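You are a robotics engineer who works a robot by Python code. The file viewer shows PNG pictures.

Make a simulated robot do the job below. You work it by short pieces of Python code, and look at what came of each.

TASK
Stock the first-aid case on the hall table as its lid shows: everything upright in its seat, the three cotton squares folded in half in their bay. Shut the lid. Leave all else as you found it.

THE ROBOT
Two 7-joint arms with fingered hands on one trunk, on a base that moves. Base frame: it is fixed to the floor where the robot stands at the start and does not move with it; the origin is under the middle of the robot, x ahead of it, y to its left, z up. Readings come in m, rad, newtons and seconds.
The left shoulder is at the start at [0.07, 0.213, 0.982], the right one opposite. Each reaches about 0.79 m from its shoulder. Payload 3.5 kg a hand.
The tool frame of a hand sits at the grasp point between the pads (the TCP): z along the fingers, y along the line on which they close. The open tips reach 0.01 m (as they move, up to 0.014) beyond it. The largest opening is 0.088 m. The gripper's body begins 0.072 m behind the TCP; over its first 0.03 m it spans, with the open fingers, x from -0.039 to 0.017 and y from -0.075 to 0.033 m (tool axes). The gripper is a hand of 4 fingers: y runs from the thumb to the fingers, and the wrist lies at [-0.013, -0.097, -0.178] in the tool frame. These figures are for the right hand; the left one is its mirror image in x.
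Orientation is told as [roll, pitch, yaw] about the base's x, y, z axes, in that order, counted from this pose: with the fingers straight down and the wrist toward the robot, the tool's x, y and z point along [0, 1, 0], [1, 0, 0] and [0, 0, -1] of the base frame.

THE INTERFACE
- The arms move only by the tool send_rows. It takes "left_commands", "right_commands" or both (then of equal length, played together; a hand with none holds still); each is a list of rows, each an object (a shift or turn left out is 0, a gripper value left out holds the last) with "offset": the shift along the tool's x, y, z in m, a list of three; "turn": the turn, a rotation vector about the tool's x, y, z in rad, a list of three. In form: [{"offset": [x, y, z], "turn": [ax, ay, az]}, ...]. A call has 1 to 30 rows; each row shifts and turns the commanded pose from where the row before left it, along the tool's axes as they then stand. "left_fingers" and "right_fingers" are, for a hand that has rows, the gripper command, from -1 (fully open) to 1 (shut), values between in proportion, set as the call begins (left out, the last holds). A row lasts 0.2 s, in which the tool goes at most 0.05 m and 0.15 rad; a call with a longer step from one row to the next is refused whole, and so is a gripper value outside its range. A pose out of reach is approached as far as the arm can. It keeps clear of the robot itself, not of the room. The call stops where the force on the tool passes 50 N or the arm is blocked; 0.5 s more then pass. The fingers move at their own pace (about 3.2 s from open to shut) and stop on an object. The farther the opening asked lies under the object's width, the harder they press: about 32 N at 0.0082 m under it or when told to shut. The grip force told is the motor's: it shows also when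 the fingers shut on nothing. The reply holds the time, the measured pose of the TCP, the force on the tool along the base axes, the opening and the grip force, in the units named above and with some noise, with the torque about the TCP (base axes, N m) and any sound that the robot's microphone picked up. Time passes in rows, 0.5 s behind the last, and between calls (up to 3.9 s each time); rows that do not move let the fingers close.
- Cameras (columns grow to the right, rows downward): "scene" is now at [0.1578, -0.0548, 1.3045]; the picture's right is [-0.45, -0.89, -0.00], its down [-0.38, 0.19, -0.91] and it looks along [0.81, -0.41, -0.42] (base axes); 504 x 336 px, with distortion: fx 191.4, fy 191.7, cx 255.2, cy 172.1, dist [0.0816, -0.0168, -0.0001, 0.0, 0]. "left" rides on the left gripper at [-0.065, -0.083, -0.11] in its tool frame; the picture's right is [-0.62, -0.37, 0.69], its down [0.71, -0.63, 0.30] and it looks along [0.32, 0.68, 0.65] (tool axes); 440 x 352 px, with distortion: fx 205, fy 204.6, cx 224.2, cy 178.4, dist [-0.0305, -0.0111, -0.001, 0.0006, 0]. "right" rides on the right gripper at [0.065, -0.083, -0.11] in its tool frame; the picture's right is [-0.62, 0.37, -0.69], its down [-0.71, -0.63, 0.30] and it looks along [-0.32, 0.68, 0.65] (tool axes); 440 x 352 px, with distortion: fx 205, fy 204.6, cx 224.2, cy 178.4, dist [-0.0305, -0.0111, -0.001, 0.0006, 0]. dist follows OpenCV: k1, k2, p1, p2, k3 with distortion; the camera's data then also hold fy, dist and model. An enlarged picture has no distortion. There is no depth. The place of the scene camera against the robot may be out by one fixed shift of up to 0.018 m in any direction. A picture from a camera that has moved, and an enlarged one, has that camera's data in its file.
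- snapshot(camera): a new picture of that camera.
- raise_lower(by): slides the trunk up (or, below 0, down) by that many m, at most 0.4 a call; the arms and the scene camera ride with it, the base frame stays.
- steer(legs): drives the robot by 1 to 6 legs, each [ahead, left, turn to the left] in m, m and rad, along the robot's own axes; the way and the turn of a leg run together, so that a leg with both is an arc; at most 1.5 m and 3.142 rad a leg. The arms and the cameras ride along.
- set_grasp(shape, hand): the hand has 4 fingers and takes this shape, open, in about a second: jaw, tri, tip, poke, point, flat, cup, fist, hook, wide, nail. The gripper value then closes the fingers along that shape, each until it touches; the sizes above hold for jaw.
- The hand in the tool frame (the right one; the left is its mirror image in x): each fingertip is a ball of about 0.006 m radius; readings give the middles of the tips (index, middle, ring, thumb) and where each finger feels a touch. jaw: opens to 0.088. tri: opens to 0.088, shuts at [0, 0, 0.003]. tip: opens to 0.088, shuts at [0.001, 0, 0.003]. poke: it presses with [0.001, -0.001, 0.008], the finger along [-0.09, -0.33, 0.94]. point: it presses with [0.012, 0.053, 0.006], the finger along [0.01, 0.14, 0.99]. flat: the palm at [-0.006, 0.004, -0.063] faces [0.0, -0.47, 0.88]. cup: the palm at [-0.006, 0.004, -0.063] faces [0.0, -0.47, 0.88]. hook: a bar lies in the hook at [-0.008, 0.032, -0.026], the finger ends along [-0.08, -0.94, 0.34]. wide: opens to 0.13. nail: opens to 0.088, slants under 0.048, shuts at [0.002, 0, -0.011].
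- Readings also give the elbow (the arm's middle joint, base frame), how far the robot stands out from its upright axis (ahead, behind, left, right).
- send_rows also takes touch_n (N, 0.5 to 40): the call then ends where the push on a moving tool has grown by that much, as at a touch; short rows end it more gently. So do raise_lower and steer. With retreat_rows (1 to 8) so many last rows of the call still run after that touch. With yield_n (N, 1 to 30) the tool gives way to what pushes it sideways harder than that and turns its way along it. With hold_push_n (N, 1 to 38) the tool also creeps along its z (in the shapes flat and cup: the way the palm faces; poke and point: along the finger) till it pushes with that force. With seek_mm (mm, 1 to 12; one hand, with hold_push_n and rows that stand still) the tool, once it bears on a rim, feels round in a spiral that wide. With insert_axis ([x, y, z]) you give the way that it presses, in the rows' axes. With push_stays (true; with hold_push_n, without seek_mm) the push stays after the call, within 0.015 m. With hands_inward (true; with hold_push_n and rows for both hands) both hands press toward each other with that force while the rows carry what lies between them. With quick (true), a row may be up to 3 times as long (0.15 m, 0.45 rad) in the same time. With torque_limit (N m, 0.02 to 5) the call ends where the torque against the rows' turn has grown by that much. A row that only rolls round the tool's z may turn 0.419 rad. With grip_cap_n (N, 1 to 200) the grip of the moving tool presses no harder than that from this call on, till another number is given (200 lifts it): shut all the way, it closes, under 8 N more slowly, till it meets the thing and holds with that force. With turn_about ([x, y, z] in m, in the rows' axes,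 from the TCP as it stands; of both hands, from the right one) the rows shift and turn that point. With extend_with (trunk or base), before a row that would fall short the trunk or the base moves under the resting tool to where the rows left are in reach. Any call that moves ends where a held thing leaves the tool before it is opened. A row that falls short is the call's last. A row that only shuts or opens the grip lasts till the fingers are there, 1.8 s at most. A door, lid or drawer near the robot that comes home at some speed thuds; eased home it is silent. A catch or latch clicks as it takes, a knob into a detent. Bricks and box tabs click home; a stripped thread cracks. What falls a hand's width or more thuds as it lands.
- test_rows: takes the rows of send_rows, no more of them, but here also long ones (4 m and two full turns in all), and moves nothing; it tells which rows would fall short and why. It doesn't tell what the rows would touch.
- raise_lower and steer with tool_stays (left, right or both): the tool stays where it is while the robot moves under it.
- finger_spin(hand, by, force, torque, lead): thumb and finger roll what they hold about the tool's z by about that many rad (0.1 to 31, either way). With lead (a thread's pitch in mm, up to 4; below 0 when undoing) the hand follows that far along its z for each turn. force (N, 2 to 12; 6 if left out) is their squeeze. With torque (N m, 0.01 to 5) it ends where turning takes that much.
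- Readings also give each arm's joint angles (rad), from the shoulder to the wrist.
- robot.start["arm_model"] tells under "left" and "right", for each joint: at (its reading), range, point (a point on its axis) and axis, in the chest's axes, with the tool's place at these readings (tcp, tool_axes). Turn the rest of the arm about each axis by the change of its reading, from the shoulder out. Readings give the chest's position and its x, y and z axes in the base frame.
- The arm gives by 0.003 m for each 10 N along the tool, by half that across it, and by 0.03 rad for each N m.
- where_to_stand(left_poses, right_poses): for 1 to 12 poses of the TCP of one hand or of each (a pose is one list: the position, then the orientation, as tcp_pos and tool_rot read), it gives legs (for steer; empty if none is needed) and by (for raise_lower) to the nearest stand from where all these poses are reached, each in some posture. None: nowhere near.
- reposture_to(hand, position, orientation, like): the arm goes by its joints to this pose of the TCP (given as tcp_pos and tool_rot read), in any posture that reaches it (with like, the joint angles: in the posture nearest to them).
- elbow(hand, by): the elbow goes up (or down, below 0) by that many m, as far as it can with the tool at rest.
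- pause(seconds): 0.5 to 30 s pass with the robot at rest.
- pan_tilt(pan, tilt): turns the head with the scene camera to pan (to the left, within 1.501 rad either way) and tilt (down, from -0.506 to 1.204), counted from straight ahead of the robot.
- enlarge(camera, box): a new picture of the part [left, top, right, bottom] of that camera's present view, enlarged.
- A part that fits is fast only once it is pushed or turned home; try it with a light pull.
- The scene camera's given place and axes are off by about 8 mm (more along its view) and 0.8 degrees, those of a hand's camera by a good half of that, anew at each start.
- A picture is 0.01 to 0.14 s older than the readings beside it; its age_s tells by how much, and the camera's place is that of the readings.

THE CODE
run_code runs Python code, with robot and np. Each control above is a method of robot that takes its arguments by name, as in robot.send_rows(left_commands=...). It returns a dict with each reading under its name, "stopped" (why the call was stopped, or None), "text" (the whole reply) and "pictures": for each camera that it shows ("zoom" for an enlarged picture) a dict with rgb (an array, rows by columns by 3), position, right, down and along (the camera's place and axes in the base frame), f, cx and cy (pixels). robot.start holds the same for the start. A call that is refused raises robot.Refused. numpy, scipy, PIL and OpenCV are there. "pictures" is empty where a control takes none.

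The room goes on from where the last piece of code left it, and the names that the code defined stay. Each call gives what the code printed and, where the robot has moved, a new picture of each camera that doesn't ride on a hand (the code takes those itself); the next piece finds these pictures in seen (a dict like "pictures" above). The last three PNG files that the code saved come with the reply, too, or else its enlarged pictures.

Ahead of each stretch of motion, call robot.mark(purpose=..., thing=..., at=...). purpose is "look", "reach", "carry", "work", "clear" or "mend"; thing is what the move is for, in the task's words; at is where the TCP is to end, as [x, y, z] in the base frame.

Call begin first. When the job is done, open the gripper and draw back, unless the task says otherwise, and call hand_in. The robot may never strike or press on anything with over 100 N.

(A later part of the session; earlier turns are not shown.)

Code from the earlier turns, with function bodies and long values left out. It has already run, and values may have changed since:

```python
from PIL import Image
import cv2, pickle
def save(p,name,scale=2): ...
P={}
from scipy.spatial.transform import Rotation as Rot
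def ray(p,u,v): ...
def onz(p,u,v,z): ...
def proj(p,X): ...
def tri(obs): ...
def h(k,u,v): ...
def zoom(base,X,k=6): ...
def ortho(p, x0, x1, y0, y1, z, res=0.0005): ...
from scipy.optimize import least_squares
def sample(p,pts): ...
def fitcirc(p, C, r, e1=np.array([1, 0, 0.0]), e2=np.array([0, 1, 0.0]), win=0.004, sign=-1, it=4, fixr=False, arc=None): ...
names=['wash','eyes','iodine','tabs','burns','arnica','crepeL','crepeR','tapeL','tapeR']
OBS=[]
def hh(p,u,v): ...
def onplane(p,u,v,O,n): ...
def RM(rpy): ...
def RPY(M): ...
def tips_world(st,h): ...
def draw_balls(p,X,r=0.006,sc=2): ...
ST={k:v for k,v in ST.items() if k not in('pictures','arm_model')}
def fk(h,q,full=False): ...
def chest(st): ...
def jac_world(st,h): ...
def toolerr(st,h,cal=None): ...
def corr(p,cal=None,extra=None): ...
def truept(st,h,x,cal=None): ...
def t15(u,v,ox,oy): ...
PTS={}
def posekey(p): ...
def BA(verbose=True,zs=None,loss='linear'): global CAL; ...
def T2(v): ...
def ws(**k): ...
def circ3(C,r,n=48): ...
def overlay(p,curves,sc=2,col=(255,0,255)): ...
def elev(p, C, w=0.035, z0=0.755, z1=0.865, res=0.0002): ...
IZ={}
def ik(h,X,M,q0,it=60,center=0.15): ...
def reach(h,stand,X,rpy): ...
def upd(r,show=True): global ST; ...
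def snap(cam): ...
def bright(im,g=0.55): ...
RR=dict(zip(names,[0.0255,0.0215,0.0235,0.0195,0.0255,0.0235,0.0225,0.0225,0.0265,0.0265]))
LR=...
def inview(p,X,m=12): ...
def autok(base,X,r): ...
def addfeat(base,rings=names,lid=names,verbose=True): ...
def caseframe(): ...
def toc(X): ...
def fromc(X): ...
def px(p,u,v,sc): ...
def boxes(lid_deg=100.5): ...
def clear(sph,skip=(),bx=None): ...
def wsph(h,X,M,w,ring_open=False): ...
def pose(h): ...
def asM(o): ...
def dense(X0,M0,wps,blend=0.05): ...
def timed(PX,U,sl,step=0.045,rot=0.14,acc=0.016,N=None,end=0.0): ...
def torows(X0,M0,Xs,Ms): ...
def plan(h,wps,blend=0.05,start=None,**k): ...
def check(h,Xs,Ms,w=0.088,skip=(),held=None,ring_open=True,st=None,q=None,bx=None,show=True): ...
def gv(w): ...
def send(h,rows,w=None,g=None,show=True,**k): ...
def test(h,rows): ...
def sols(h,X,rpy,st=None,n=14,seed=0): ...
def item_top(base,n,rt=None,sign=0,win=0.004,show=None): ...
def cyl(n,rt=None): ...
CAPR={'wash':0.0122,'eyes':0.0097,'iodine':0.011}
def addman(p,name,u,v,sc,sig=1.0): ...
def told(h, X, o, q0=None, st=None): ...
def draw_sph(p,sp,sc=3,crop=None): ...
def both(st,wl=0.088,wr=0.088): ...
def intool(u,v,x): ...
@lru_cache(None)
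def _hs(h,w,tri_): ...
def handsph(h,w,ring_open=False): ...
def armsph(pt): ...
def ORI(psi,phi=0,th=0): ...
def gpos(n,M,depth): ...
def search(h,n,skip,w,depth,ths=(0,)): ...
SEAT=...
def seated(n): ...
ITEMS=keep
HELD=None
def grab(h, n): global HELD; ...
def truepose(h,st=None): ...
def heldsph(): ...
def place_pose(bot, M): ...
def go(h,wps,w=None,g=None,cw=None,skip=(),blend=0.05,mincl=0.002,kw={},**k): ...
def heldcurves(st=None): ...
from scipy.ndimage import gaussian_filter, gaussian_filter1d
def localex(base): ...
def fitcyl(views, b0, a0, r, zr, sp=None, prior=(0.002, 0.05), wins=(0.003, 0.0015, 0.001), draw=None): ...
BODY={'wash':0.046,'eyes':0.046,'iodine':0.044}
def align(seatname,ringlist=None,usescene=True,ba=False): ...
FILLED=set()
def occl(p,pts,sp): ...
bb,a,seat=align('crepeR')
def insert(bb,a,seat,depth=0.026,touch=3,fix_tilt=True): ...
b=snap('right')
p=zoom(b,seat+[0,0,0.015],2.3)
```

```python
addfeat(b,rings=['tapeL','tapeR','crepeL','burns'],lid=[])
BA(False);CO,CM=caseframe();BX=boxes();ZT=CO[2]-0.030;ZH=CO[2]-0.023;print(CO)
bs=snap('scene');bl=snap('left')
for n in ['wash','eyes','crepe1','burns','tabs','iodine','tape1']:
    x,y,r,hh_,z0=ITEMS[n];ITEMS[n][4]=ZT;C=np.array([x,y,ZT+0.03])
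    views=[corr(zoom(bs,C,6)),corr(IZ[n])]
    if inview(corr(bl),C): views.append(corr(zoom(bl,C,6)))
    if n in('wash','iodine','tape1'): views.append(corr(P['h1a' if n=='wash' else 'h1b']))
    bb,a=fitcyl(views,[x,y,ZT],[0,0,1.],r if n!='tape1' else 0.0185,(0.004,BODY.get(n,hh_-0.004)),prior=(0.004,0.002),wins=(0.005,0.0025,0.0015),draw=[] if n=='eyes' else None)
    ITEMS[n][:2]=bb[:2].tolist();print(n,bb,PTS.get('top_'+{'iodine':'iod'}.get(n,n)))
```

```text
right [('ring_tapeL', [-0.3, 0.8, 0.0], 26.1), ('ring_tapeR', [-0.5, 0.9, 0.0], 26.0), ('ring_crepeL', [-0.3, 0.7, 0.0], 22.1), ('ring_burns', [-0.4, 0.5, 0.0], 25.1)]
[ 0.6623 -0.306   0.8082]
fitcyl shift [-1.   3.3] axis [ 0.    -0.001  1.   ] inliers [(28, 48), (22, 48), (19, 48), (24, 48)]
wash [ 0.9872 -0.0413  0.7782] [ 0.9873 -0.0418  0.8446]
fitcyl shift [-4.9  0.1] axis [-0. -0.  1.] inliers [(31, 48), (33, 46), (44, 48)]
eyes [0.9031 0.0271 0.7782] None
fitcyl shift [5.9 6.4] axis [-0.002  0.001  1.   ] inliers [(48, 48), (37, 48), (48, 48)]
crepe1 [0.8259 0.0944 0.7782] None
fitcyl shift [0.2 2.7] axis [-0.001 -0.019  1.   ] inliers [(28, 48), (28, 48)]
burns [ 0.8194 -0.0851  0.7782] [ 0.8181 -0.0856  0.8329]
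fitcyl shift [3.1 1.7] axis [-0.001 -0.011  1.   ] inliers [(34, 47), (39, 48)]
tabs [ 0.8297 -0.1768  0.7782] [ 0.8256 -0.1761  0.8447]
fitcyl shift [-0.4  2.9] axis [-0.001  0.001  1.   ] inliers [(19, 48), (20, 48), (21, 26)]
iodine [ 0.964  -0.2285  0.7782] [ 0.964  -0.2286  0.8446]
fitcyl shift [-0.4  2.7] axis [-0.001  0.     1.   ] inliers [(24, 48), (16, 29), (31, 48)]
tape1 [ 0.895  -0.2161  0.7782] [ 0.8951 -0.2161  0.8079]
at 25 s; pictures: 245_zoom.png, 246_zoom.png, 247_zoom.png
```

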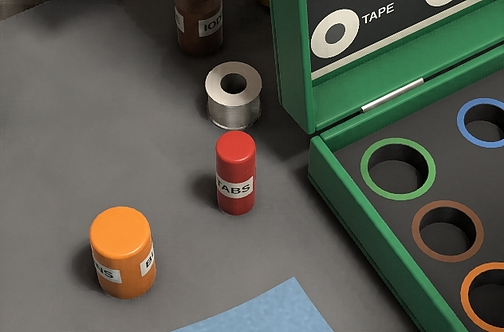

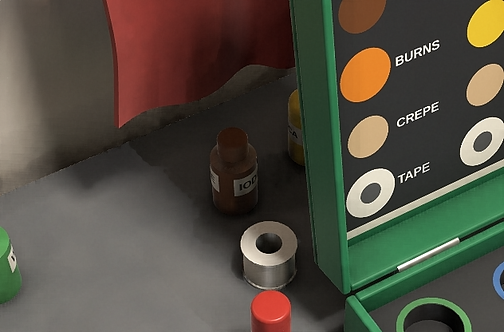

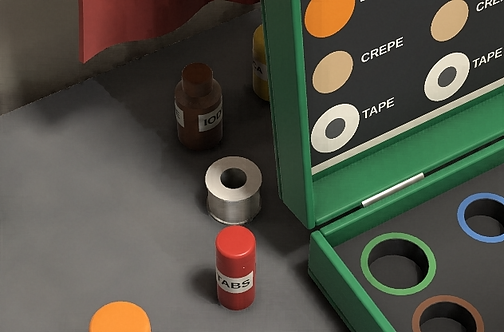

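```python
for n in['burns','tabs']: ITEMS[n][:2]=PTS['top_'+n][:2].tolist()
ITEMS['tape2'][:2]=onz(*px(P['h1b'],750,858,2.5),ZT+0.03)[:2].tolist();ITEMS['arnica'][:2]=onz(*px(P['h1b'],812,312,2.5),ZT+0.058)[:2].tolist()
for n in ITEMS: ITEMS[n][4]=ZT
def release():
    global HELD
    n=HELD['n'];s=SEAT[n];ITEMS[n]=[*PTS['ring_'+s][:2],HELD['r'],HELD['hh'],CO[2] if n.startswith('tape') else ZH];FILLED.add(s);HELD=None;return n
def yawscan(h,n,w,depth,yaws,phi=0):
    o=[]
    for y in yaws:
        M=ORI(y,phi);cl=clear(wsph(h,gpos(n,M,depth),M,w,True),[n]);k=min(cl,key=cl.get);o.append((y,round(cl[k]*1000),k))
    print(n,o)
release()
for n,w,d in[('tabs',0.044,0.012),('burns',0.056,0.009),('eyes',0.04,0.006),('wash',0.044,0.006),('crepe1',0.05,0.012)]: yawscan('right',n,w,d,[-0.3,0,0.3,0.6,0.9])
def reach_plan(h,n,M,depth,via,w,up=0.055,wait=2,hov=0.05):
    X,Mt=told(h,gpos(n,M,depth),M);X0,M0=pose(h)
    wp=[(X0+[0,0,up],M0,0.03)]+via+[(X+[0,0,hov],Mt,0.03),(X,Mt)]
    rows,ok=go(h,wp,w=w);return [{}]*wait+rows,ok,X
rows,ok,X=reach_plan('right','tabs',ORI(0.1),0.015,[([0.76,-0.19,0.905],ORI(0.3),0.05)],0.044)
```

```text
tabs [(-0.3, 6, 'lidL'), (0, 11, 'lidL'), (0.3, 12, 'lidL'), (0.6, 9, 'lidL'), (0.9, 1, 'lidL')]
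burns [(-0.3, 42, 'table'), (0, 42, 'table'), (0.3, 42, 'table'), (0.6, 42, 'table'), (0.9, 42, 'table')]
eyes [(-0.3, 52, 'wash'), (0, 56, 'wash'), (0.3, 57, 'table'), (0.6, 57, 'table'), (0.9, 57, 'table')]
wash [(-0.3, 38, 'wall'), (0, 38, 'wall'), (0.3, 38, 'wall'), (0.6, 35, 'wall'), (0.9, 16, 'towel')]
crepe1 [(-0.3, 43, 'table'), (0, 43, 'table'), (0.3, 43, 'table'), (0.6, 43, 'table'), (0.9, 43, 'table')]
12 rows; ik err 0.0 q [ 2.07  0.16 -0.24  1.92 -0.35  0.47 -0.37] elbow [ 0.67 -0.17  1.29] [('crepe2', 5, 0), ('tabs', 5, 11), ('lidL', 9, 9), ('lidP', 12, 11), ('foam', 25, 0), ('tape1', 31, 11)]
every row is in reach
at 25 s; pictures: scene
```

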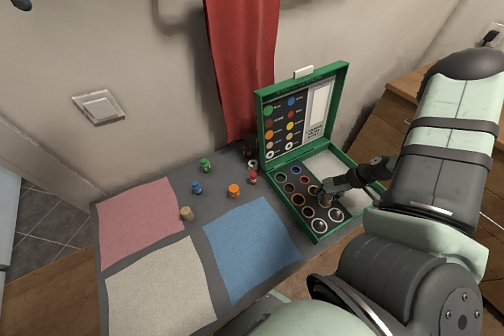

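```python
def letgo(h,thing,w):
    robot.mark(purpose='clear',thing=thing,at=list(map(float,pose(h)[0])))
    send(h,[{}],w=w,show=False)
def lookgrasp(h,n,name='z1.png'):
    b=snap(h);x,y,r,hh_,z0=ITEMS[n];p=zoom(b,[x,y,z0+hh_*0.65],2.3);Image.fromarray(overlay(corr(p),cyl(n,CAPR.get(n)),2)).save(name);return b,p
letgo('right','crepe roll',0.044)
rows,ok,X=reach_plan('right','tabs',ORI(0.1,-0.17),0.015,[([0.76,-0.19,0.905],ORI(0.3,-0.1),0.05)],0.044,wait=0)
if ok:
    robot.mark(purpose='reach',thing='tabs tube',at=X.tolist());send('right',rows,w=0.044)
    b,p=lookgrasp('right','tabs')
```

```text
12 rows; ik err 0.0 q [ 2.08  0.07 -0.15  1.96 -0.09  0.55 -0.27] elbow [ 0.67 -0.14  1.3 ] [('tabs', 5, 11), ('crepe2', 5, 0), ('lidL', 21, 8), ('lidP', 24, 11), ('foam', 25, 0), ('tape1', 32, 11)]
every row is in reach
t 29.1 stopped None base [0.3304, 0.0983, -0.004] chest [0.3335, 0.0994, 1.1816]
  left [0.838, 0.0944, 1.375] [0.003, 0.009, 0.006] F [-0.1, 0.6, -0.4] w 0.0877 g 0.0 q [2.84, -0.314, 0.49, 0.841, 0.794, -1.251, -0.229]
  right [0.8247, -0.18, 0.8304] [-0.178, 0.004, 0.096] F [0.1, 0.0, 0.1] w 0.0434 g 0.0 q [2.063, 0.017, -0.206, 1.979, -0.147, 0.574, -0.246]
  > right joints allow a turn about the tool's z of: [4.014, -3.491]
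at 29 s; pictures: scene, z1.png
```

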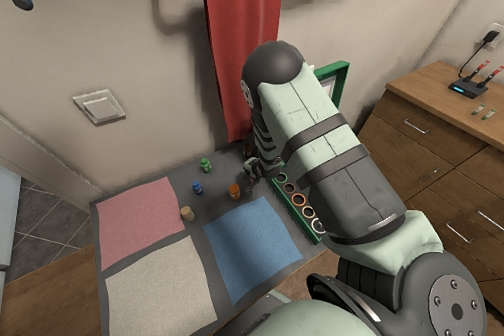

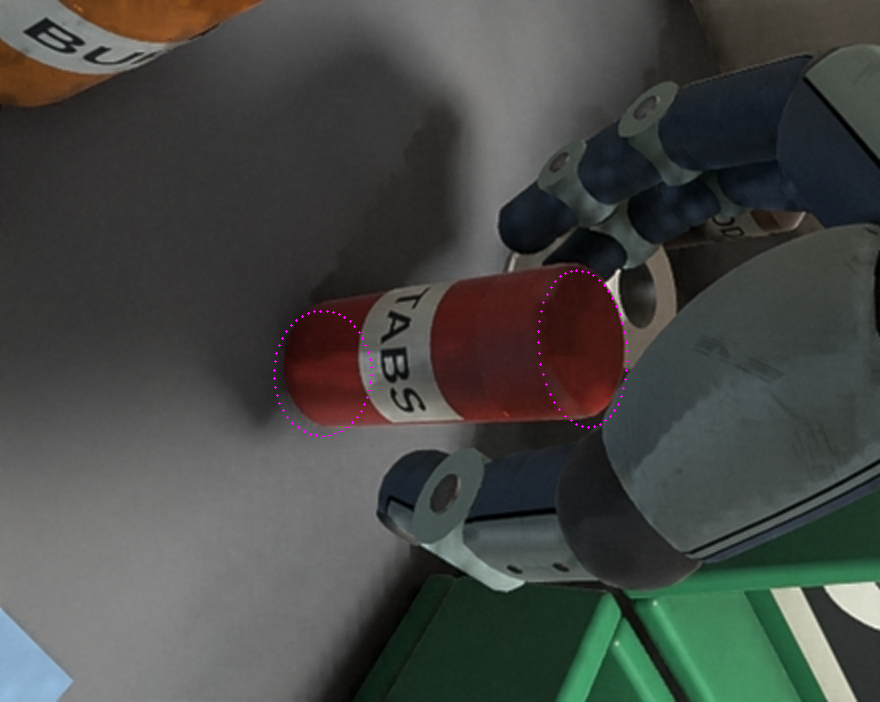

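```python
def closeon(h,n,cap=8):
    send(h,[{}],g=1.0,grip_cap_n=cap);print(ST[h+'_fingertips'])
    tc=ST.get(h+'_touch');grab(h,n)
    # the tips centre the item: put its axis through their middle
    T=np.array(ST[h+'_fingertips']);mid=(T[0]+T[1])/2;gp=HELD['bot']+HELD['ax']*((T[[0,1,3]].mean(0)-HELD['bot'])@HELD['ax'])
    print('axis at tips',gp,'touch',tc)
    return tc
def carry(h,seatname,M,via,up=0.075,hov=0.05,gap=0.008,out=(0,0,0),**k):
    X,Mt=place_pose(PTS['ring_'+seatname]+[0,0,gap],M);X0,M0=pose(h)
    rows,ok=go(h,[(X0+[0,0,up]+np.array(out),M0,0.035)]+via+[(X+[0,0,hov],Mt,0.035),(X,Mt)],**k);return rows,ok,X
tc=closeon('right','tabs')
rows,ok,X=carry('right','tabs',ORI(0.8,-0.17),[([0.745,-0.20,0.915],ORI(0.35,-0.17),0.05)],out=(-0.005,0.003,0))
if ok and ST['right_width']>0.012:
    robot.mark(purpose='carry',thing='tabs tube',at=(X-[0,0,0.031]).tolist());send('right',rows)
    bb,a,seat=align('tabs',ba=True)
```

```text
t 30.8 stopped None base [0.3304, 0.0982, -0.004] chest [0.3336, 0.0991, 1.1816]
  left [0.8383, 0.0941, 1.3749] [0.003, 0.009, 0.006] F [-0.2, 0.8, -0.5] w 0.0877 g 0.0 q [2.84, -0.314, 0.489, 0.84, 0.794, -1.251, -0.229]
  right [0.8247, -0.1808, 0.8304] [-0.176, 0.005, 0.094] F [0.1, -0.1, -0.1] w 0.0192 g 8.1 q [2.063, 0.019, -0.208, 1.979, -0.148, 0.572, -0.248]
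  > left_mean force: [-0.23, 0.73, -0.41]
  > right_mean force: [0.26, -0.18, 0.1]
  > right_touch: [[0.0045, 0.0106, 0.0041], [-0.0056, 0.0097, 0.0025], -, [0.0009, -0.0139, 0.0018]]
  > right joints allow a turn about the tool's z of: [4.014, -3.491]
[[0.0074, 0.0142, 0.0027], [-0.0063, 0.0136, 0.0028], [-0.0209, -0.0056, -0.0505], [-0.0001, -0.0173, 0.0022]]
{'h': 'right', 'n': 'tabs', 'r': 0.0128, 'hh': 0.066, 'bot': array([0.0078, 0.0015, 0.0512]), 'ax': array([-0.1684, -0.0054, -0.9857])}
axis at tips [-0.0005  0.0013  0.0027] touch [[0.0045, 0.0106, 0.0041], [-0.0056, 0.0097, 0.0025], None, [0.0009, -0.0139, 0.0018]]
11 rows; ik err 0.0 q [ 2.27  0.7  -0.75  1.83 -0.89 -0.14 -1.62] elbow [ 0.58 -0.32  1.3 ] [('held-foam', 6, 10), ('held-table', 11, 0), ('lidL', 27, 0), ('lidP', 29, 0), ('held-cL', 34, 4), ('held-lidL', 38, 2)]
every row is in reach
t 34.2 stopped None base [0.3304, 0.0982, -0.004] chest [0.3327, 0.0977, 1.1817]
  left [0.8383, 0.0942, 1.3749] [0.003, 0.009, 0.006] F [-0.6, 0.3, -0.5] w 0.0877 g 0.2 q [2.838, -0.311, 0.489, 0.843, 0.794, -1.25, -0.23]
  right [0.713, -0.3476, 0.8671] [-0.173, 0.012, 0.787] F [0.0, -0.1, -0.1] w 0.0186 g 7.9 q [2.316, 0.731, -0.742, 1.843, -0.831, -0.161, -1.641]
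  > right_touch: [[0.0051, 0.0101, 0.0039], [-0.0064, 0.0107, 0.0026], -, [-0.0001, -0.014, 0.0015]]
  > right joints allow a turn about the tool's z of: [1.222, -2.443]
right [('ring_tabs', [0.3, 0.2, 0.0], 19.1), ('ring_eyes', [-3.6, -0.5, 0.0], 22.1), ('ring_arnica', [0.5, 0.3, 0.0], 23.1), ('ring_iodine', [0.5, 0.1, 0.0], 23.1), ('ring_wash', [0.5, 0.2, 0.0], 25.1)]
scene [('ring_tabs', [0.4, -0.1, 0.0], 19.1), ('ring_eyes', [0.4, -0.1, 0.0], 21.0), ('ring_arnica', [0.4, 0.1, 0.0], 23.1), ('ring_iodine', [0.5, -0.0, 0.0], 23.1)]
fitcyl shift [-1.8 -1.2] axis [-0.065  0.002  0.998] inliers [(28, 34), (21, 25)]
ex [-0.8  0.1  0.4 -3.8 -3.2  2.6] bottom minus seat mm [ 0.3 -0.2 10.6]
at 34 s; pictures: scene, fit.png
```

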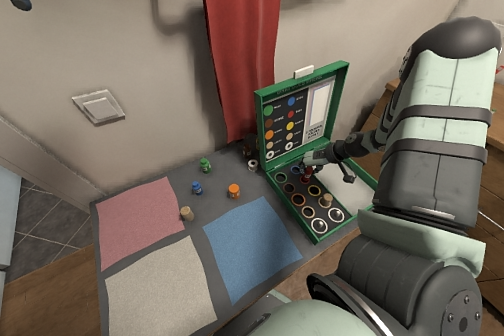

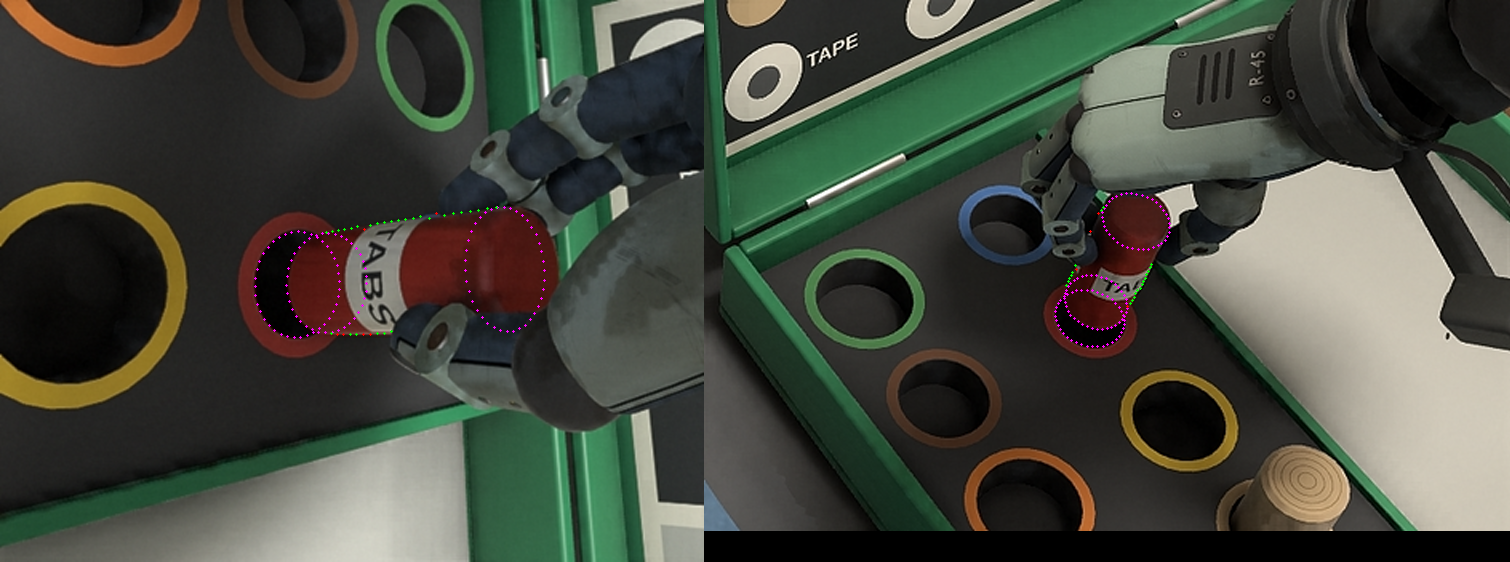

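```python
bad=[i for i,o in enumerate(OBS) if o[1]=='ring_eyes' and o[0]['cam']=='right' and o[0]['st'] is ST];print(bad)
for i in bad[::-1]: OBS.pop(i)
f=BA()
def addfeat(base,rings=names,lid=(),verbose=True):
    out=[];e1=PTS['lid_wash']-PTS['lid_tapeL'];e1/=np.linalg.norm(e1);e2=PTS['lid_tapeR']-PTS['lid_tapeL'];e2-=e1*(e1@e2);e2/=np.linalg.norm(e2)
    sps=[]
    for h in('left','right'):
        X,M=truepose(h);sps.append(wsph(h,X,M,ST[h+'_width'],ST[h+'_shape'] in('tri','tip')))
    sp=np.vstack(sps)
    have={o[1] for o in OBS if o[0]['st'] is base['st'] and posekey(o[0])==posekey(base)}
    for kind,ns in(('ring_',rings),('lid_',lid)):
        for n in ns:
            X=PTS[kind+n];r=RR[n] if kind=='ring_' else LR[n]-0.0003
            if kind+n in have or not inview(corr(base),X): continue
            if kind=='lid_':
                d=X-base['position'];d/=np.linalg.norm(d)
                if abs(d@np.cross(e1,e2))<0.3: continue
            if occl(corr(base),circ3(X,r,24),sp).mean()>0.35: continue
            p=zoom(base,X,autok(base,X,r));cp=corr(p)
            f=fitcirc(cp,X,r,win=0.0045) if kind=='ring_' else fitcirc(cp,X,r,e1,e2,win=0.005)
            if f and f[3]>40 and abs(f[1]-r)<0.0005: out.append(((p,kind+n,*proj(cp,f[0])[0],0.7*max(1,p['f']/900)),f[0]-X,f[1]))
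    rg=[o[1] for o in out if o[0][1].startswith('ring')]
    if len(rg)>=3: md=np.median(rg,0);out=[o for o in out if not o[0][1].startswith('ring') or np.linalg.norm(o[1]-md)<0.0015]
    OBS.extend(o[0] for o in out)
    if verbose: print(base['cam'],[(o[0][1],np.round(o[1]*1000,1).tolist()) for o in out])
CO,CM=caseframe()
bb,a,seat=align('tabs')
```

```text
[142]
cost 34.57042385439112 rms 0.2583314451050687 tips [-1.2  0.6 -0.1 -0.3  1.3  0.4 -0.4 -0.2  1.6 -0.1 -0.2 -0.6 -0.8  0.2  0.3 -0.6 -0.3 -0.5  0.6  0.7]
{'scene': array([-0.0027,  0.0039,  0.0078,  0.0039, -0.0016,  0.0109,  0.0061, -0.0063,  0.0005]), 'left': array([ 0.0002,  0.002 , -0.001 , -0.0013,  0.0014, -0.    ,  0.0019, -0.0001,  0.0012, -0.0019, -0.0004,  0.0004,  0.0002]), 'right': array([ 0.0032, -0.0019,  0.0038, -0.0018,  0.0006, -0.0098, -0.0005, -0.0082,  0.0042,  0.003 , -0.0061,  0.0017,  0.0004])}
left [ 0.4268 -0.0718  1.2855] [-0.  -0.2  0.1 -0.2  0.  -0.2] 0.44 17
right [ 0.2447 -0.3145  1.2039] [-0.1  0.5 -0.1  0.5 -0.1 -0.1] 0.24 20
right [ 0.5016 -0.3705  0.97  ] [ 0.4 -0.3  0.2 -0.1 -0.6 -0.7] 0.18 16
right [ 0.5018 -0.3689  0.9396] [ 0.3 -0.4  0.  -0.2 -0.2  0.4] 0.3 4
right [ 0.5743 -0.2145  1.4036] [-0.1  0.3  0.1  0.6  0.2 -0.1] 0.21 12
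right [ 0.5967 -0.3468  0.9645] [-0.3 -0.1  0.1 -0.2  0.1  0.1] 0.19 4
right [ 0.8943 -0.064   0.9337] [-0.3  0.3 -0.4  0.2  0.3  0. ] 0.28 1
right [ 0.9151 -0.012   0.9952] [ 0.1 -0.1  0.  -0.2  0.   0.2] 0.36 4
scene [ 0.1563 -0.0015  1.2694] [ 0.1  0.1  0.1  0.3 -0.7  0.1] 0.2 28
scene [0.4589 0.052  1.4504] [-0.  -0.  -0.   0.1  0.2  0. ] 0.26 31
scene [0.4591 0.0507 1.4498] [-0.  -0.  -0.   0.   0.1  0. ] 0.09 8
scene [0.4596 0.0506 1.4497] [-0.1 -0.  -0.   0.   0.2 -0.1] 0.09 4
right [('ring_burns', [0.4, 0.1, 0.0])]
scene []
fitcyl shift [-1.5 -1.4] axis [-0.06  -0.012  0.998] inliers [(30, 35), (18, 27)]
ex [-0.3 -0.1  0.2 -0.4  0.1  0.3] bottom minus seat mm [ 0.6 -0.4  9.5]
at 34 s; pictures: fit.png
```

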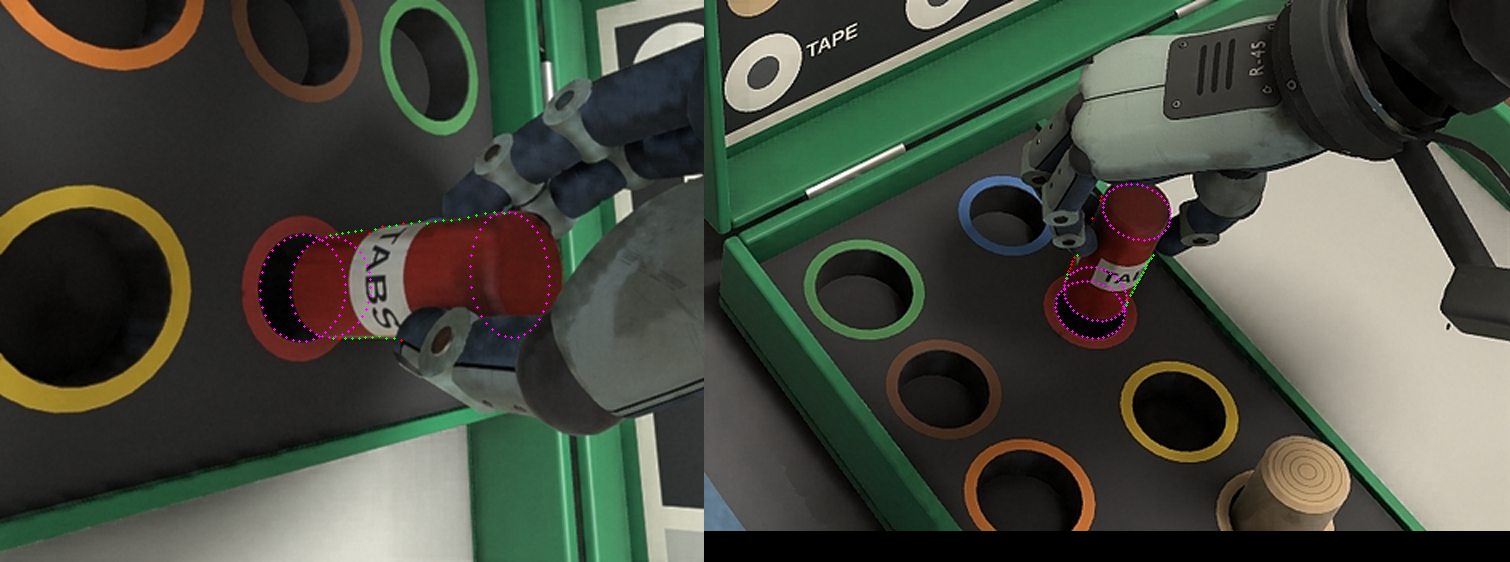

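```python
a2=np.array([a[0]*0.8,a[1]*0.8,1]);a2/=np.linalg.norm(a2)
dp=insert(bb,a2,seat)
b=snap('right');p=zoom(b,seat+[0,0,0.015],2.3);save(p,'z1.png')
```

```text
t 36.5 stopped stopped in row 8 (right hand): the force on the tool changed by as much as was asked; the commanded pose now lies on the row's line, as far along as the tool got base [0.3304, 0.0982, -0.004] chest [0.3328, 0.0977, 1.1816]
  left [0.8384, 0.0939, 1.3747] [0.003, 0.009, 0.006] F [-0.2, 0.6, -0.4] w 0.0877 g 0.1 q [2.838, -0.312, 0.489, 0.841, 0.794, -1.25, -0.23]
  right [0.7144, -0.3478, 0.8364] [-0.143, 0.056, 0.796] F [-0.3, 0.0, 0.9] w 0.0189 g 8.0 q [2.197, 0.747, -0.644, 1.772, -0.785, -0.152, -1.613]
  > right_touch: [[0.0053, 0.01, 0.0049], [-0.0067, 0.0103, 0.0037], -, [0.0001, -0.0148, 0.002]]
  > right joints allow a turn about the tool's z of: [1.396, -2.618]
  > stopped in row 8 (right hand): the force on the tool changed by as much as was asked; the commanded pose now lies on the row's line, as far along as the tool got
went [  1.4  -0.2 -30.7] asked [1.8 0.9 0. ] below top mm 21.2
at 36 s; pictures: scene, z1.png
```

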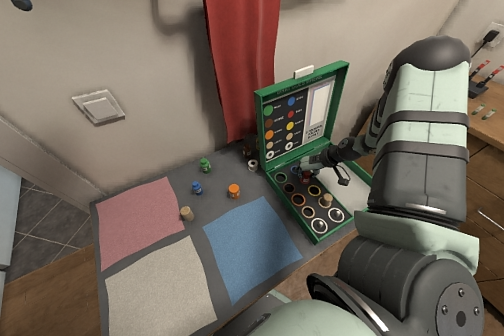

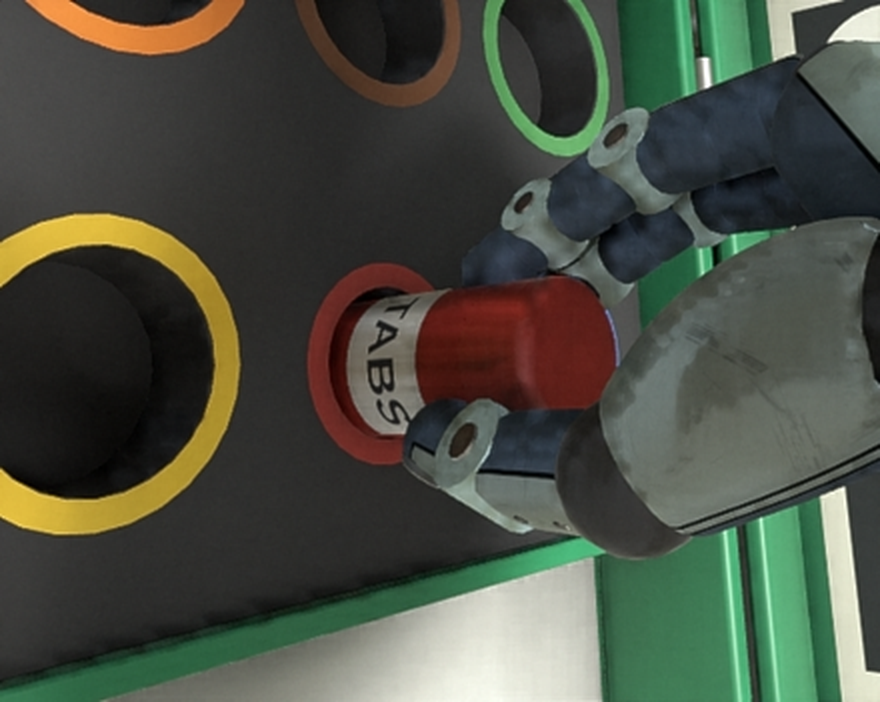

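```python
release();letgo('right','tabs tube',0.034)
rows,ok,X=reach_plan('right','burns',ORI(0.5),0.012,[],0.056,wait=0,up=0.065,hov=0.06)
if ok:
    robot.mark(purpose='reach',thing='burns jar',at=X.tolist());send('right',rows,w=0.056)
    b,p=lookgrasp('right','burns')
```

```text
12 rows; ik err 0.0 q [ 2.04  0.17 -0.06  1.91 -0.38  0.38 -0.73] elbow [ 0.67 -0.17  1.29] [('burns', 4, 11), ('tabs', 12, 0), ('lidL', 25, 5), ('foam', 28, 0), ('table', 40, 11), ('lidP', 53, 5)]
every row is in reach
t 40.9 stopped None base [0.3304, 0.0983, -0.004] chest [0.3334, 0.0992, 1.1817]
  left [0.8382, 0.0944, 1.375] [0.001, 0.009, 0.006] F [-0.4, 0.6, -0.7] w 0.0877 g 0.1 q [2.84, -0.314, 0.489, 0.841, 0.794, -1.251, -0.229]
  right [0.8195, -0.0906, 0.825] [-0.007, 0.0, 0.488] F [-0.1, 0.2, 0.0] w 0.0564 g 0.1 q [2.04, 0.168, -0.077, 1.925, -0.407, 0.398, -0.738]
  > right joints allow a turn about the tool's z of: [4.363, -3.316]
at 41 s; pictures: scene, z1.png
```

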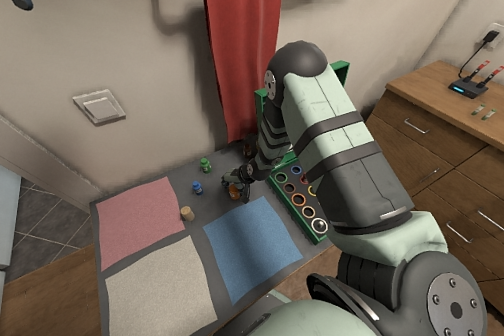

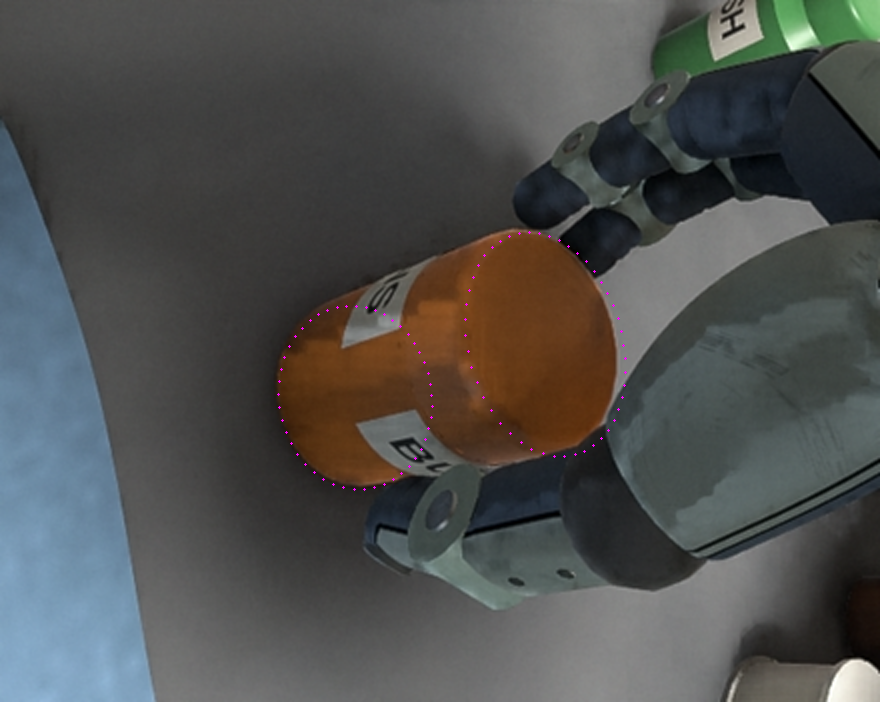

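```python
tc=closeon('right','burns')
rows,ok,X=carry('right','burns',ORI(0.85),[],up=0.085,hov=0.05)
if ok and ST['right_width']>0.02:
    robot.mark(purpose='carry',thing='burns jar',at=(X-[0,0,0.031]).tolist());send('right',rows)
    bb,a,seat=align('burns')
```

```text
t 42.8 stopped None base [0.3304, 0.0982, -0.004] chest [0.3334, 0.099, 1.1817]
  left [0.8382, 0.0941, 1.3749] [0.003, 0.009, 0.006] F [-0.3, 0.5, -0.4] w 0.0877 g 0.0 q [2.84, -0.314, 0.489, 0.841, 0.794, -1.251, -0.229]
  right [0.8196, -0.0911, 0.825] [-0.007, 0.0, 0.488] F [0.1, 0.0, 0.0] w 0.0307 g 7.9 q [2.04, 0.168, -0.079, 1.925, -0.408, 0.398, -0.74]
  > left_mean force: [-0.36, 0.6, -0.44]
  > right_mean force: [0.01, 0.1, 0.02]
  > right_touch: [[0.0065, 0.0176, 0.0034], [-0.0053, 0.0159, 0.0033], -, [0.0009, -0.0202, 0.003]]
  > right joints allow a turn about the tool's z of: [4.363, -3.316]
[[0.007, 0.0212, 0.004], [-0.0072, 0.0188, 0.0026], [-0.0206, -0.0055, -0.0512], [-0.0002, -0.024, 0.0026]]
{'h': 'right', 'n': 'burns', 'r': 0.0187, 'hh': 0.056, 'bot': array([ 0.0003, -0.0006,  0.0472]), 'ax': array([-0.0012,  0.0029, -1.    ])}
axis at tips [ 0.0003 -0.0005  0.003 ] touch [[0.0065, 0.0176, 0.0034], [-0.0053, 0.0159, 0.0033], None, [0.0009, -0.0202, 0.003]]
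11 rows; ik err 0.0 q [ 2.29  0.65 -0.75  2.08 -0.86 -0.16 -1.69] elbow [ 0.58 -0.31  1.31] [('held-foam', 7, 10), ('held-table', 11, 0), ('held-cL', 20, 9), ('cL', 29, 10), ('foam', 45, 10), ('table', 49, 0)]
every row is in reach
t 45.5 stopped None base [0.3304, 0.0983, -0.004] chest [0.3326, 0.098, 1.1818]
  left [0.838, 0.0944, 1.3751] [0.001, 0.009, 0.006] F [-0.1, 0.2, -0.8] w 0.0877 g 0.2 q [2.838, -0.311, 0.49, 0.843, 0.794, -1.25, -0.23]
  right [0.6612, -0.2718, 0.8622] [0.0, 0.004, 0.845] F [-0.1, -0.4, -0.6] w 0.0301 g 7.6 q [2.368, 0.716, -0.73, 2.075, -0.752, -0.194, -1.719]
  > right_touch: [[0.0059, 0.0178, 0.0027], [-0.0056, 0.0165, 0.0025], -, [0.0012, -0.0196, 0.0031]]
  > right joints allow a turn about the tool's z of: [1.222, -2.269]
right [('ring_burns', [-0.1, 0.6, 0.0]), ('ring_crepeL', [0.1, 0.6, 0.0]), ('ring_arnica', [-0.0, 0.8, 0.0]), ('ring_tapeL', [0.0, 0.6, 0.0])]
scene [('ring_burns', [0.7, -0.1, 0.0]), ('ring_crepeL', [0.5, 0.2, 0.0])]
fitcyl shift [-2.1  0.9] axis [0.004 0.035 0.999] inliers [(25, 30), (19, 27)]
ex [-0.1 -0.6  0.2 -0.5 -0.2 -0.3] bottom minus seat mm [-2.3 -1.6  9. ]
at 46 s; pictures: scene, fit.png
```

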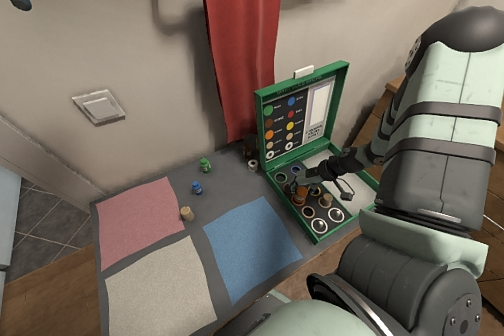

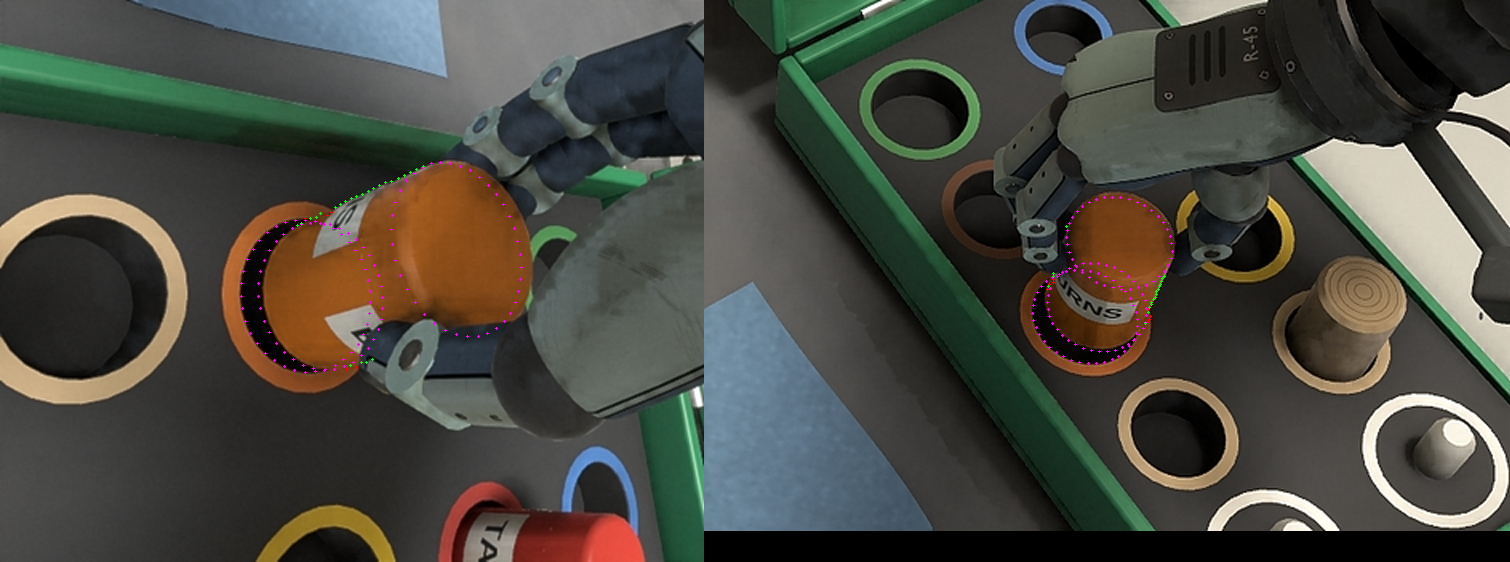

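```python
dp=insert(bb+[0.0006,0,0],np.array([0,0.018,1]),seat)
b=snap('right');p=zoom(b,seat+[0,0,0.015],2.3);save(p,'z1.png')
```

```text
t 47.8 stopped stopped in row 8 (right hand): the force on the tool changed by as much as was asked; the commanded pose now lies on the row's line, as far along as the tool got base [0.3304, 0.0983, -0.004] chest [0.3328, 0.0978, 1.1817]
  left [0.8385, 0.094, 1.3747] [0.003, 0.009, 0.006] F [-0.3, 0.1, -0.5] w 0.0877 g 0.1 q [2.838, -0.312, 0.489, 0.841, 0.792, -1.25, -0.23]
  right [0.6642, -0.2704, 0.8321] [-0.002, 0.004, 0.843] F [0.3, -0.3, 0.7] w 0.0301 g 9.0 q [2.257, 0.773, -0.632, 2.016, -0.735, -0.152, -1.735]
  > right_touch: [[0.0058, 0.0169, 0.0038], [-0.0059, 0.0154, 0.003], -, [0.0022, -0.0202, 0.003]]
  > right joints allow a turn about the tool's z of: [1.222, -2.443]
  > stopped in row 8 (right hand): the force on the tool changed by as much as was asked; the commanded pose now lies on the row's line, as far along as the tool got
went [  3.    1.4 -30.1] asked [1.7 1.6 0. ] below top mm 21.1
at 48 s; pictures: scene, z1.png
```

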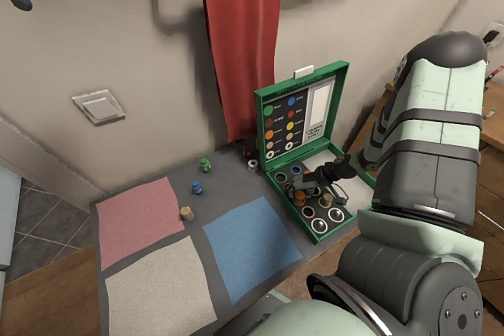

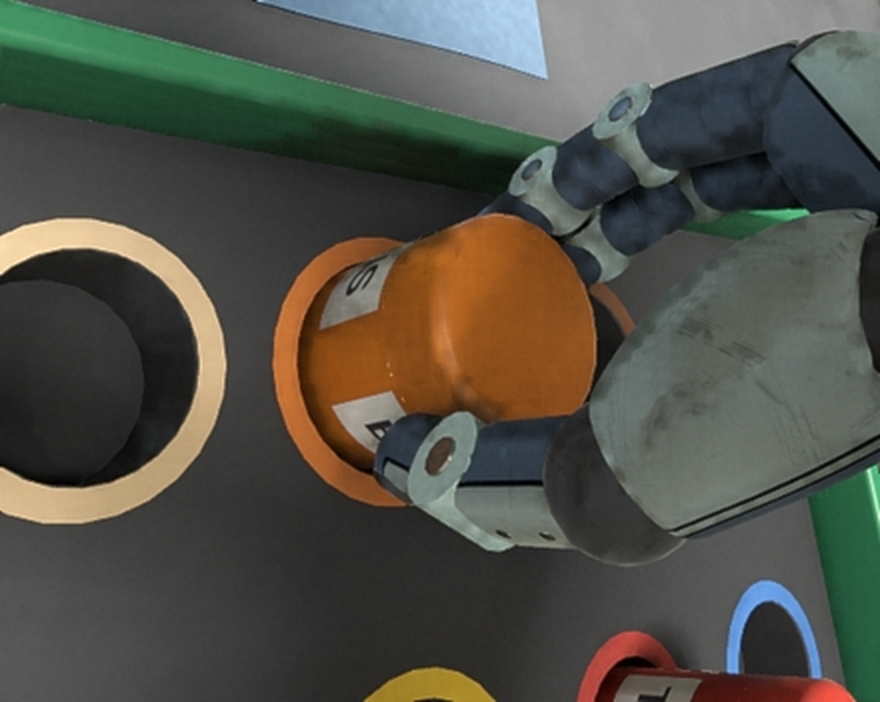

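```python
release();letgo('right','burns jar',0.043)
rows,ok,X=reach_plan('right','eyes',ORI(0.55),0.008,[],0.040,wait=0,up=0.065,hov=0.055)
if ok:
    robot.mark(purpose='reach',thing='eyes bottle',at=X.tolist());send('right',rows)
    b,p=lookgrasp('right','eyes')
```

```text
14 rows; ik err 0.0 q [ 1.95  0.02  0.25  1.52 -0.06  0.13 -0.53] elbow [ 0.69 -0.11  1.27] [('burns', -2, 0), ('eyes', 3, 13), ('cL', 14, 0), ('foam', 27, 0), ('crepe2', 45, 0), ('wash', 56, 13)]
every row is in reach
t 53.1 stopped None base [0.3304, 0.0983, -0.004] chest [0.3337, 0.0996, 1.1816]
  left [0.8383, 0.0947, 1.3749] [0.001, 0.009, 0.006] F [-0.3, 0.5, -0.5] w 0.0877 g 0.1 q [2.84, -0.314, 0.49, 0.841, 0.794, -1.251, -0.229]
  right [0.9046, 0.0209, 0.8411] [-0.003, 0.005, 0.541] F [0.1, 0.1, -0.4] w 0.0431 g 0.1 q [1.981, -0.058, 0.134, 1.55, -0.169, 0.154, -0.442]
  > right joints allow a turn about the tool's z of: [1.396, -1.396]
at 53 s; pictures: scene, z1.png
```

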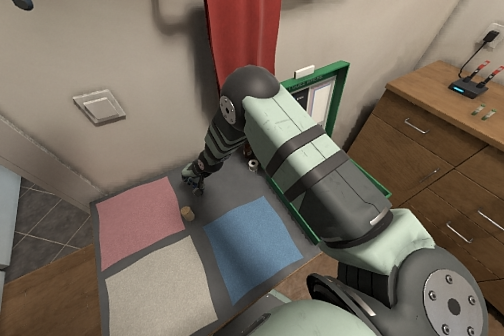

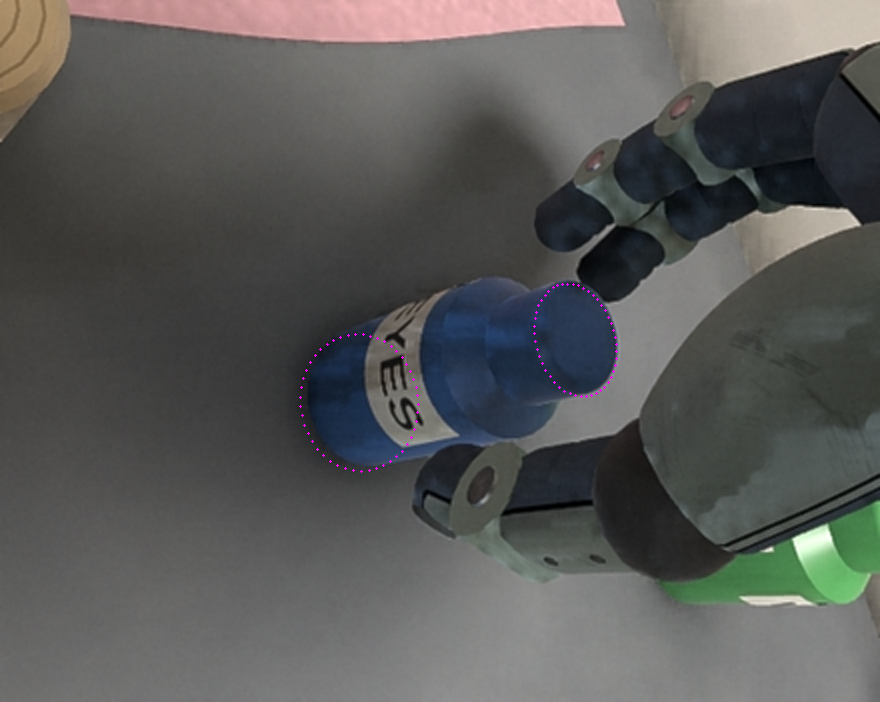

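```python
tc=closeon('right','eyes')
rows,ok,X=carry('right','eyes',ORI(0.8),[([0.755,-0.16,0.935],ORI(0.6),0.06),([0.745,-0.31,0.94],ORI(0.75),0.04)],up=0.085,hov=0.055)
if ok and ST['right_width']>0.008:
    robot.mark(purpose='carry',thing='eyes bottle',at=(X-[0,0,0.031]).tolist());send('right',rows)
    bb,a,seat=align('eyes')
```

```text
t 55.0 stopped None base [0.3304, 0.0983, -0.004] chest [0.3338, 0.0996, 1.1816]
  left [0.8382, 0.0946, 1.375] [0.001, 0.009, 0.006] F [-0.1, 0.7, -0.6] w 0.0877 g 0.0 q [2.84, -0.314, 0.49, 0.841, 0.794, -1.251, -0.229]
  right [0.9051, 0.0207, 0.8419] [-0.003, 0.004, 0.541] F [1.2, 0.1, 0.9] w 0.0139 g 8.2 q [1.981, -0.058, 0.134, 1.552, -0.169, 0.155, -0.442]
  > left_mean force: [-0.24, 0.55, -0.53]
  > right_mean force: [0.51, -0.01, 0.23]
  > right_touch: [[0.0058, 0.0084, 0.0028], [-0.0032, 0.011, 0.01], -, [0.0, -0.0097, 0.0022]]
  > right joints allow a turn about the tool's z of: [1.396, -1.396]
[[0.0067, 0.0114, 0.0026], [-0.0069, 0.0132, 0.0027], [-0.0215, -0.0054, -0.0508], [0.0, -0.0154, 0.0021]]
{'h': 'right', 'n': 'eyes', 'r': 0.0148, 'hh': 0.068, 'bot': array([-0.0006,  0.0008,  0.0633]), 'ax': array([ 0.0037, -0.0029, -1.    ])}
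axis at tips [-0.0004  0.0006  0.0025] touch [[0.0058, 0.0084, 0.0028], [-0.0032, 0.011, 0.01], None, [0.0, -0.0097, 0.0022]]
15 rows; ik err 0.0 q [ 2.26  0.8  -0.48  1.54 -0.67 -0.48 -1.37] elbow [ 0.57 -0.33  1.29] [('held-foam', 6, 14), ('held-table', 12, 0), ('held-tabs', 22, 12), ('held-cB', 24, 13), ('tabs', 30, 14), ('held-lidB', 32, 13)]
every row is in reach
t 59.2 stopped None base [0.3304, 0.0983, -0.004] chest [0.333, 0.0976, 1.1815]
  left [0.8382, 0.0939, 1.3751] [0.003, 0.009, 0.006] F [-0.4, 0.2, -0.4] w 0.0877 g 0.2 q [2.84, -0.311, 0.49, 0.843, 0.794, -1.25, -0.23]
  right [0.7688, -0.351, 0.877] [0.009, 0.007, 0.789] F [0.0, -0.2, -0.6] w 0.013 g 6.4 q [2.262, 0.813, -0.473, 1.522, -0.66, -0.494, -1.372]
  > right_touch: [[0.0056, 0.0085, 0.0034], [-0.005, 0.0083, 0.0051], -, [-0.0004, -0.0102, 0.002]]
  > right joints allow a turn about the tool's z of: [5.236, -2.443]
right [('ring_eyes', [1.0, -0.0, 0.0]), ('ring_wash', [1.5, 0.3, 0.0]), ('ring_iodine', [1.2, 0.5, 0.0]), ('ring_arnica', [0.8, 0.5, 0.0])]
scene [('ring_eyes', [0.3, -0.2, 0.0]), ('ring_wash', [0.5, -0.2, 0.0]), ('ring_iodine', [0.5, -0.1, 0.0]), ('ring_arnica', [0.3, 0.0, 0.0])]
fitcyl shift [-3.5 -0. ] axis [ 0.083 -0.024  0.996] inliers [(34, 47), (34, 46)]
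ex [-0.7 -0.1 -0.5 -1.   0.4  2.8] bottom minus seat mm [-7.1  0.2  7.2]
at 59 s; pictures: scene, fit.png
```

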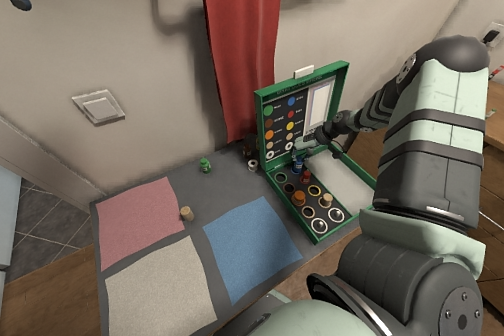

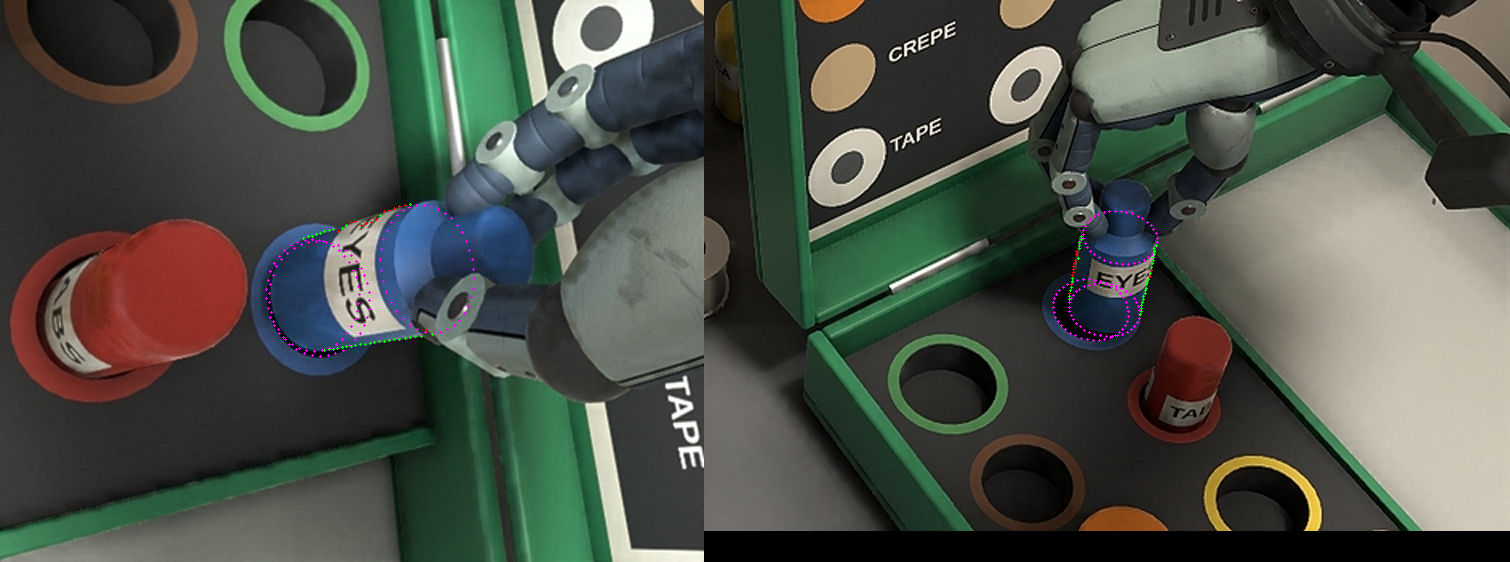

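```python
dp=insert(bb+[0.0005,-0.0004,0],a,seat)
b=snap('right');p=zoom(b,seat+[0,0,0.015],2.3);save(p,'z1.png')
```

```text
t 61.7 stopped stopped in row 9 (right hand): the force on the tool changed by as much as was asked; the commanded pose now lies on the row's line, as far along as the tool got base [0.3304, 0.0983, -0.004] chest [0.3329, 0.0977, 1.1815]
  left [0.8383, 0.0939, 1.3749] [0.003, 0.009, 0.006] F [0.2, 0.5, -0.3] w 0.0877 g 0.0 q [2.838, -0.311, 0.489, 0.843, 0.794, -1.25, -0.23]
  right [0.771, -0.3493, 0.8483] [-0.073, -0.033, 0.791] F [-0.3, -0.2, 1.1] w 0.0136 g 7.0 q [2.173, 0.853, -0.429, 1.536, -0.689, -0.363, -1.471]
  > right_touch: [[0.0052, 0.0077, 0.0035], [-0.0053, 0.009, 0.0069], -, [0.0007, -0.0099, 0.003]]
  > right joints allow a turn about the tool's z of: [5.061, -2.269]
  > stopped in row 9 (right hand): the force on the tool changed by as much as was asked; the commanded pose now lies on the row's line, as far along as the tool got
went [  2.2   1.7 -28.7] asked [1.3 1.7 0.2] below top mm 21.5
at 62 s; pictures: scene, z1.png
```

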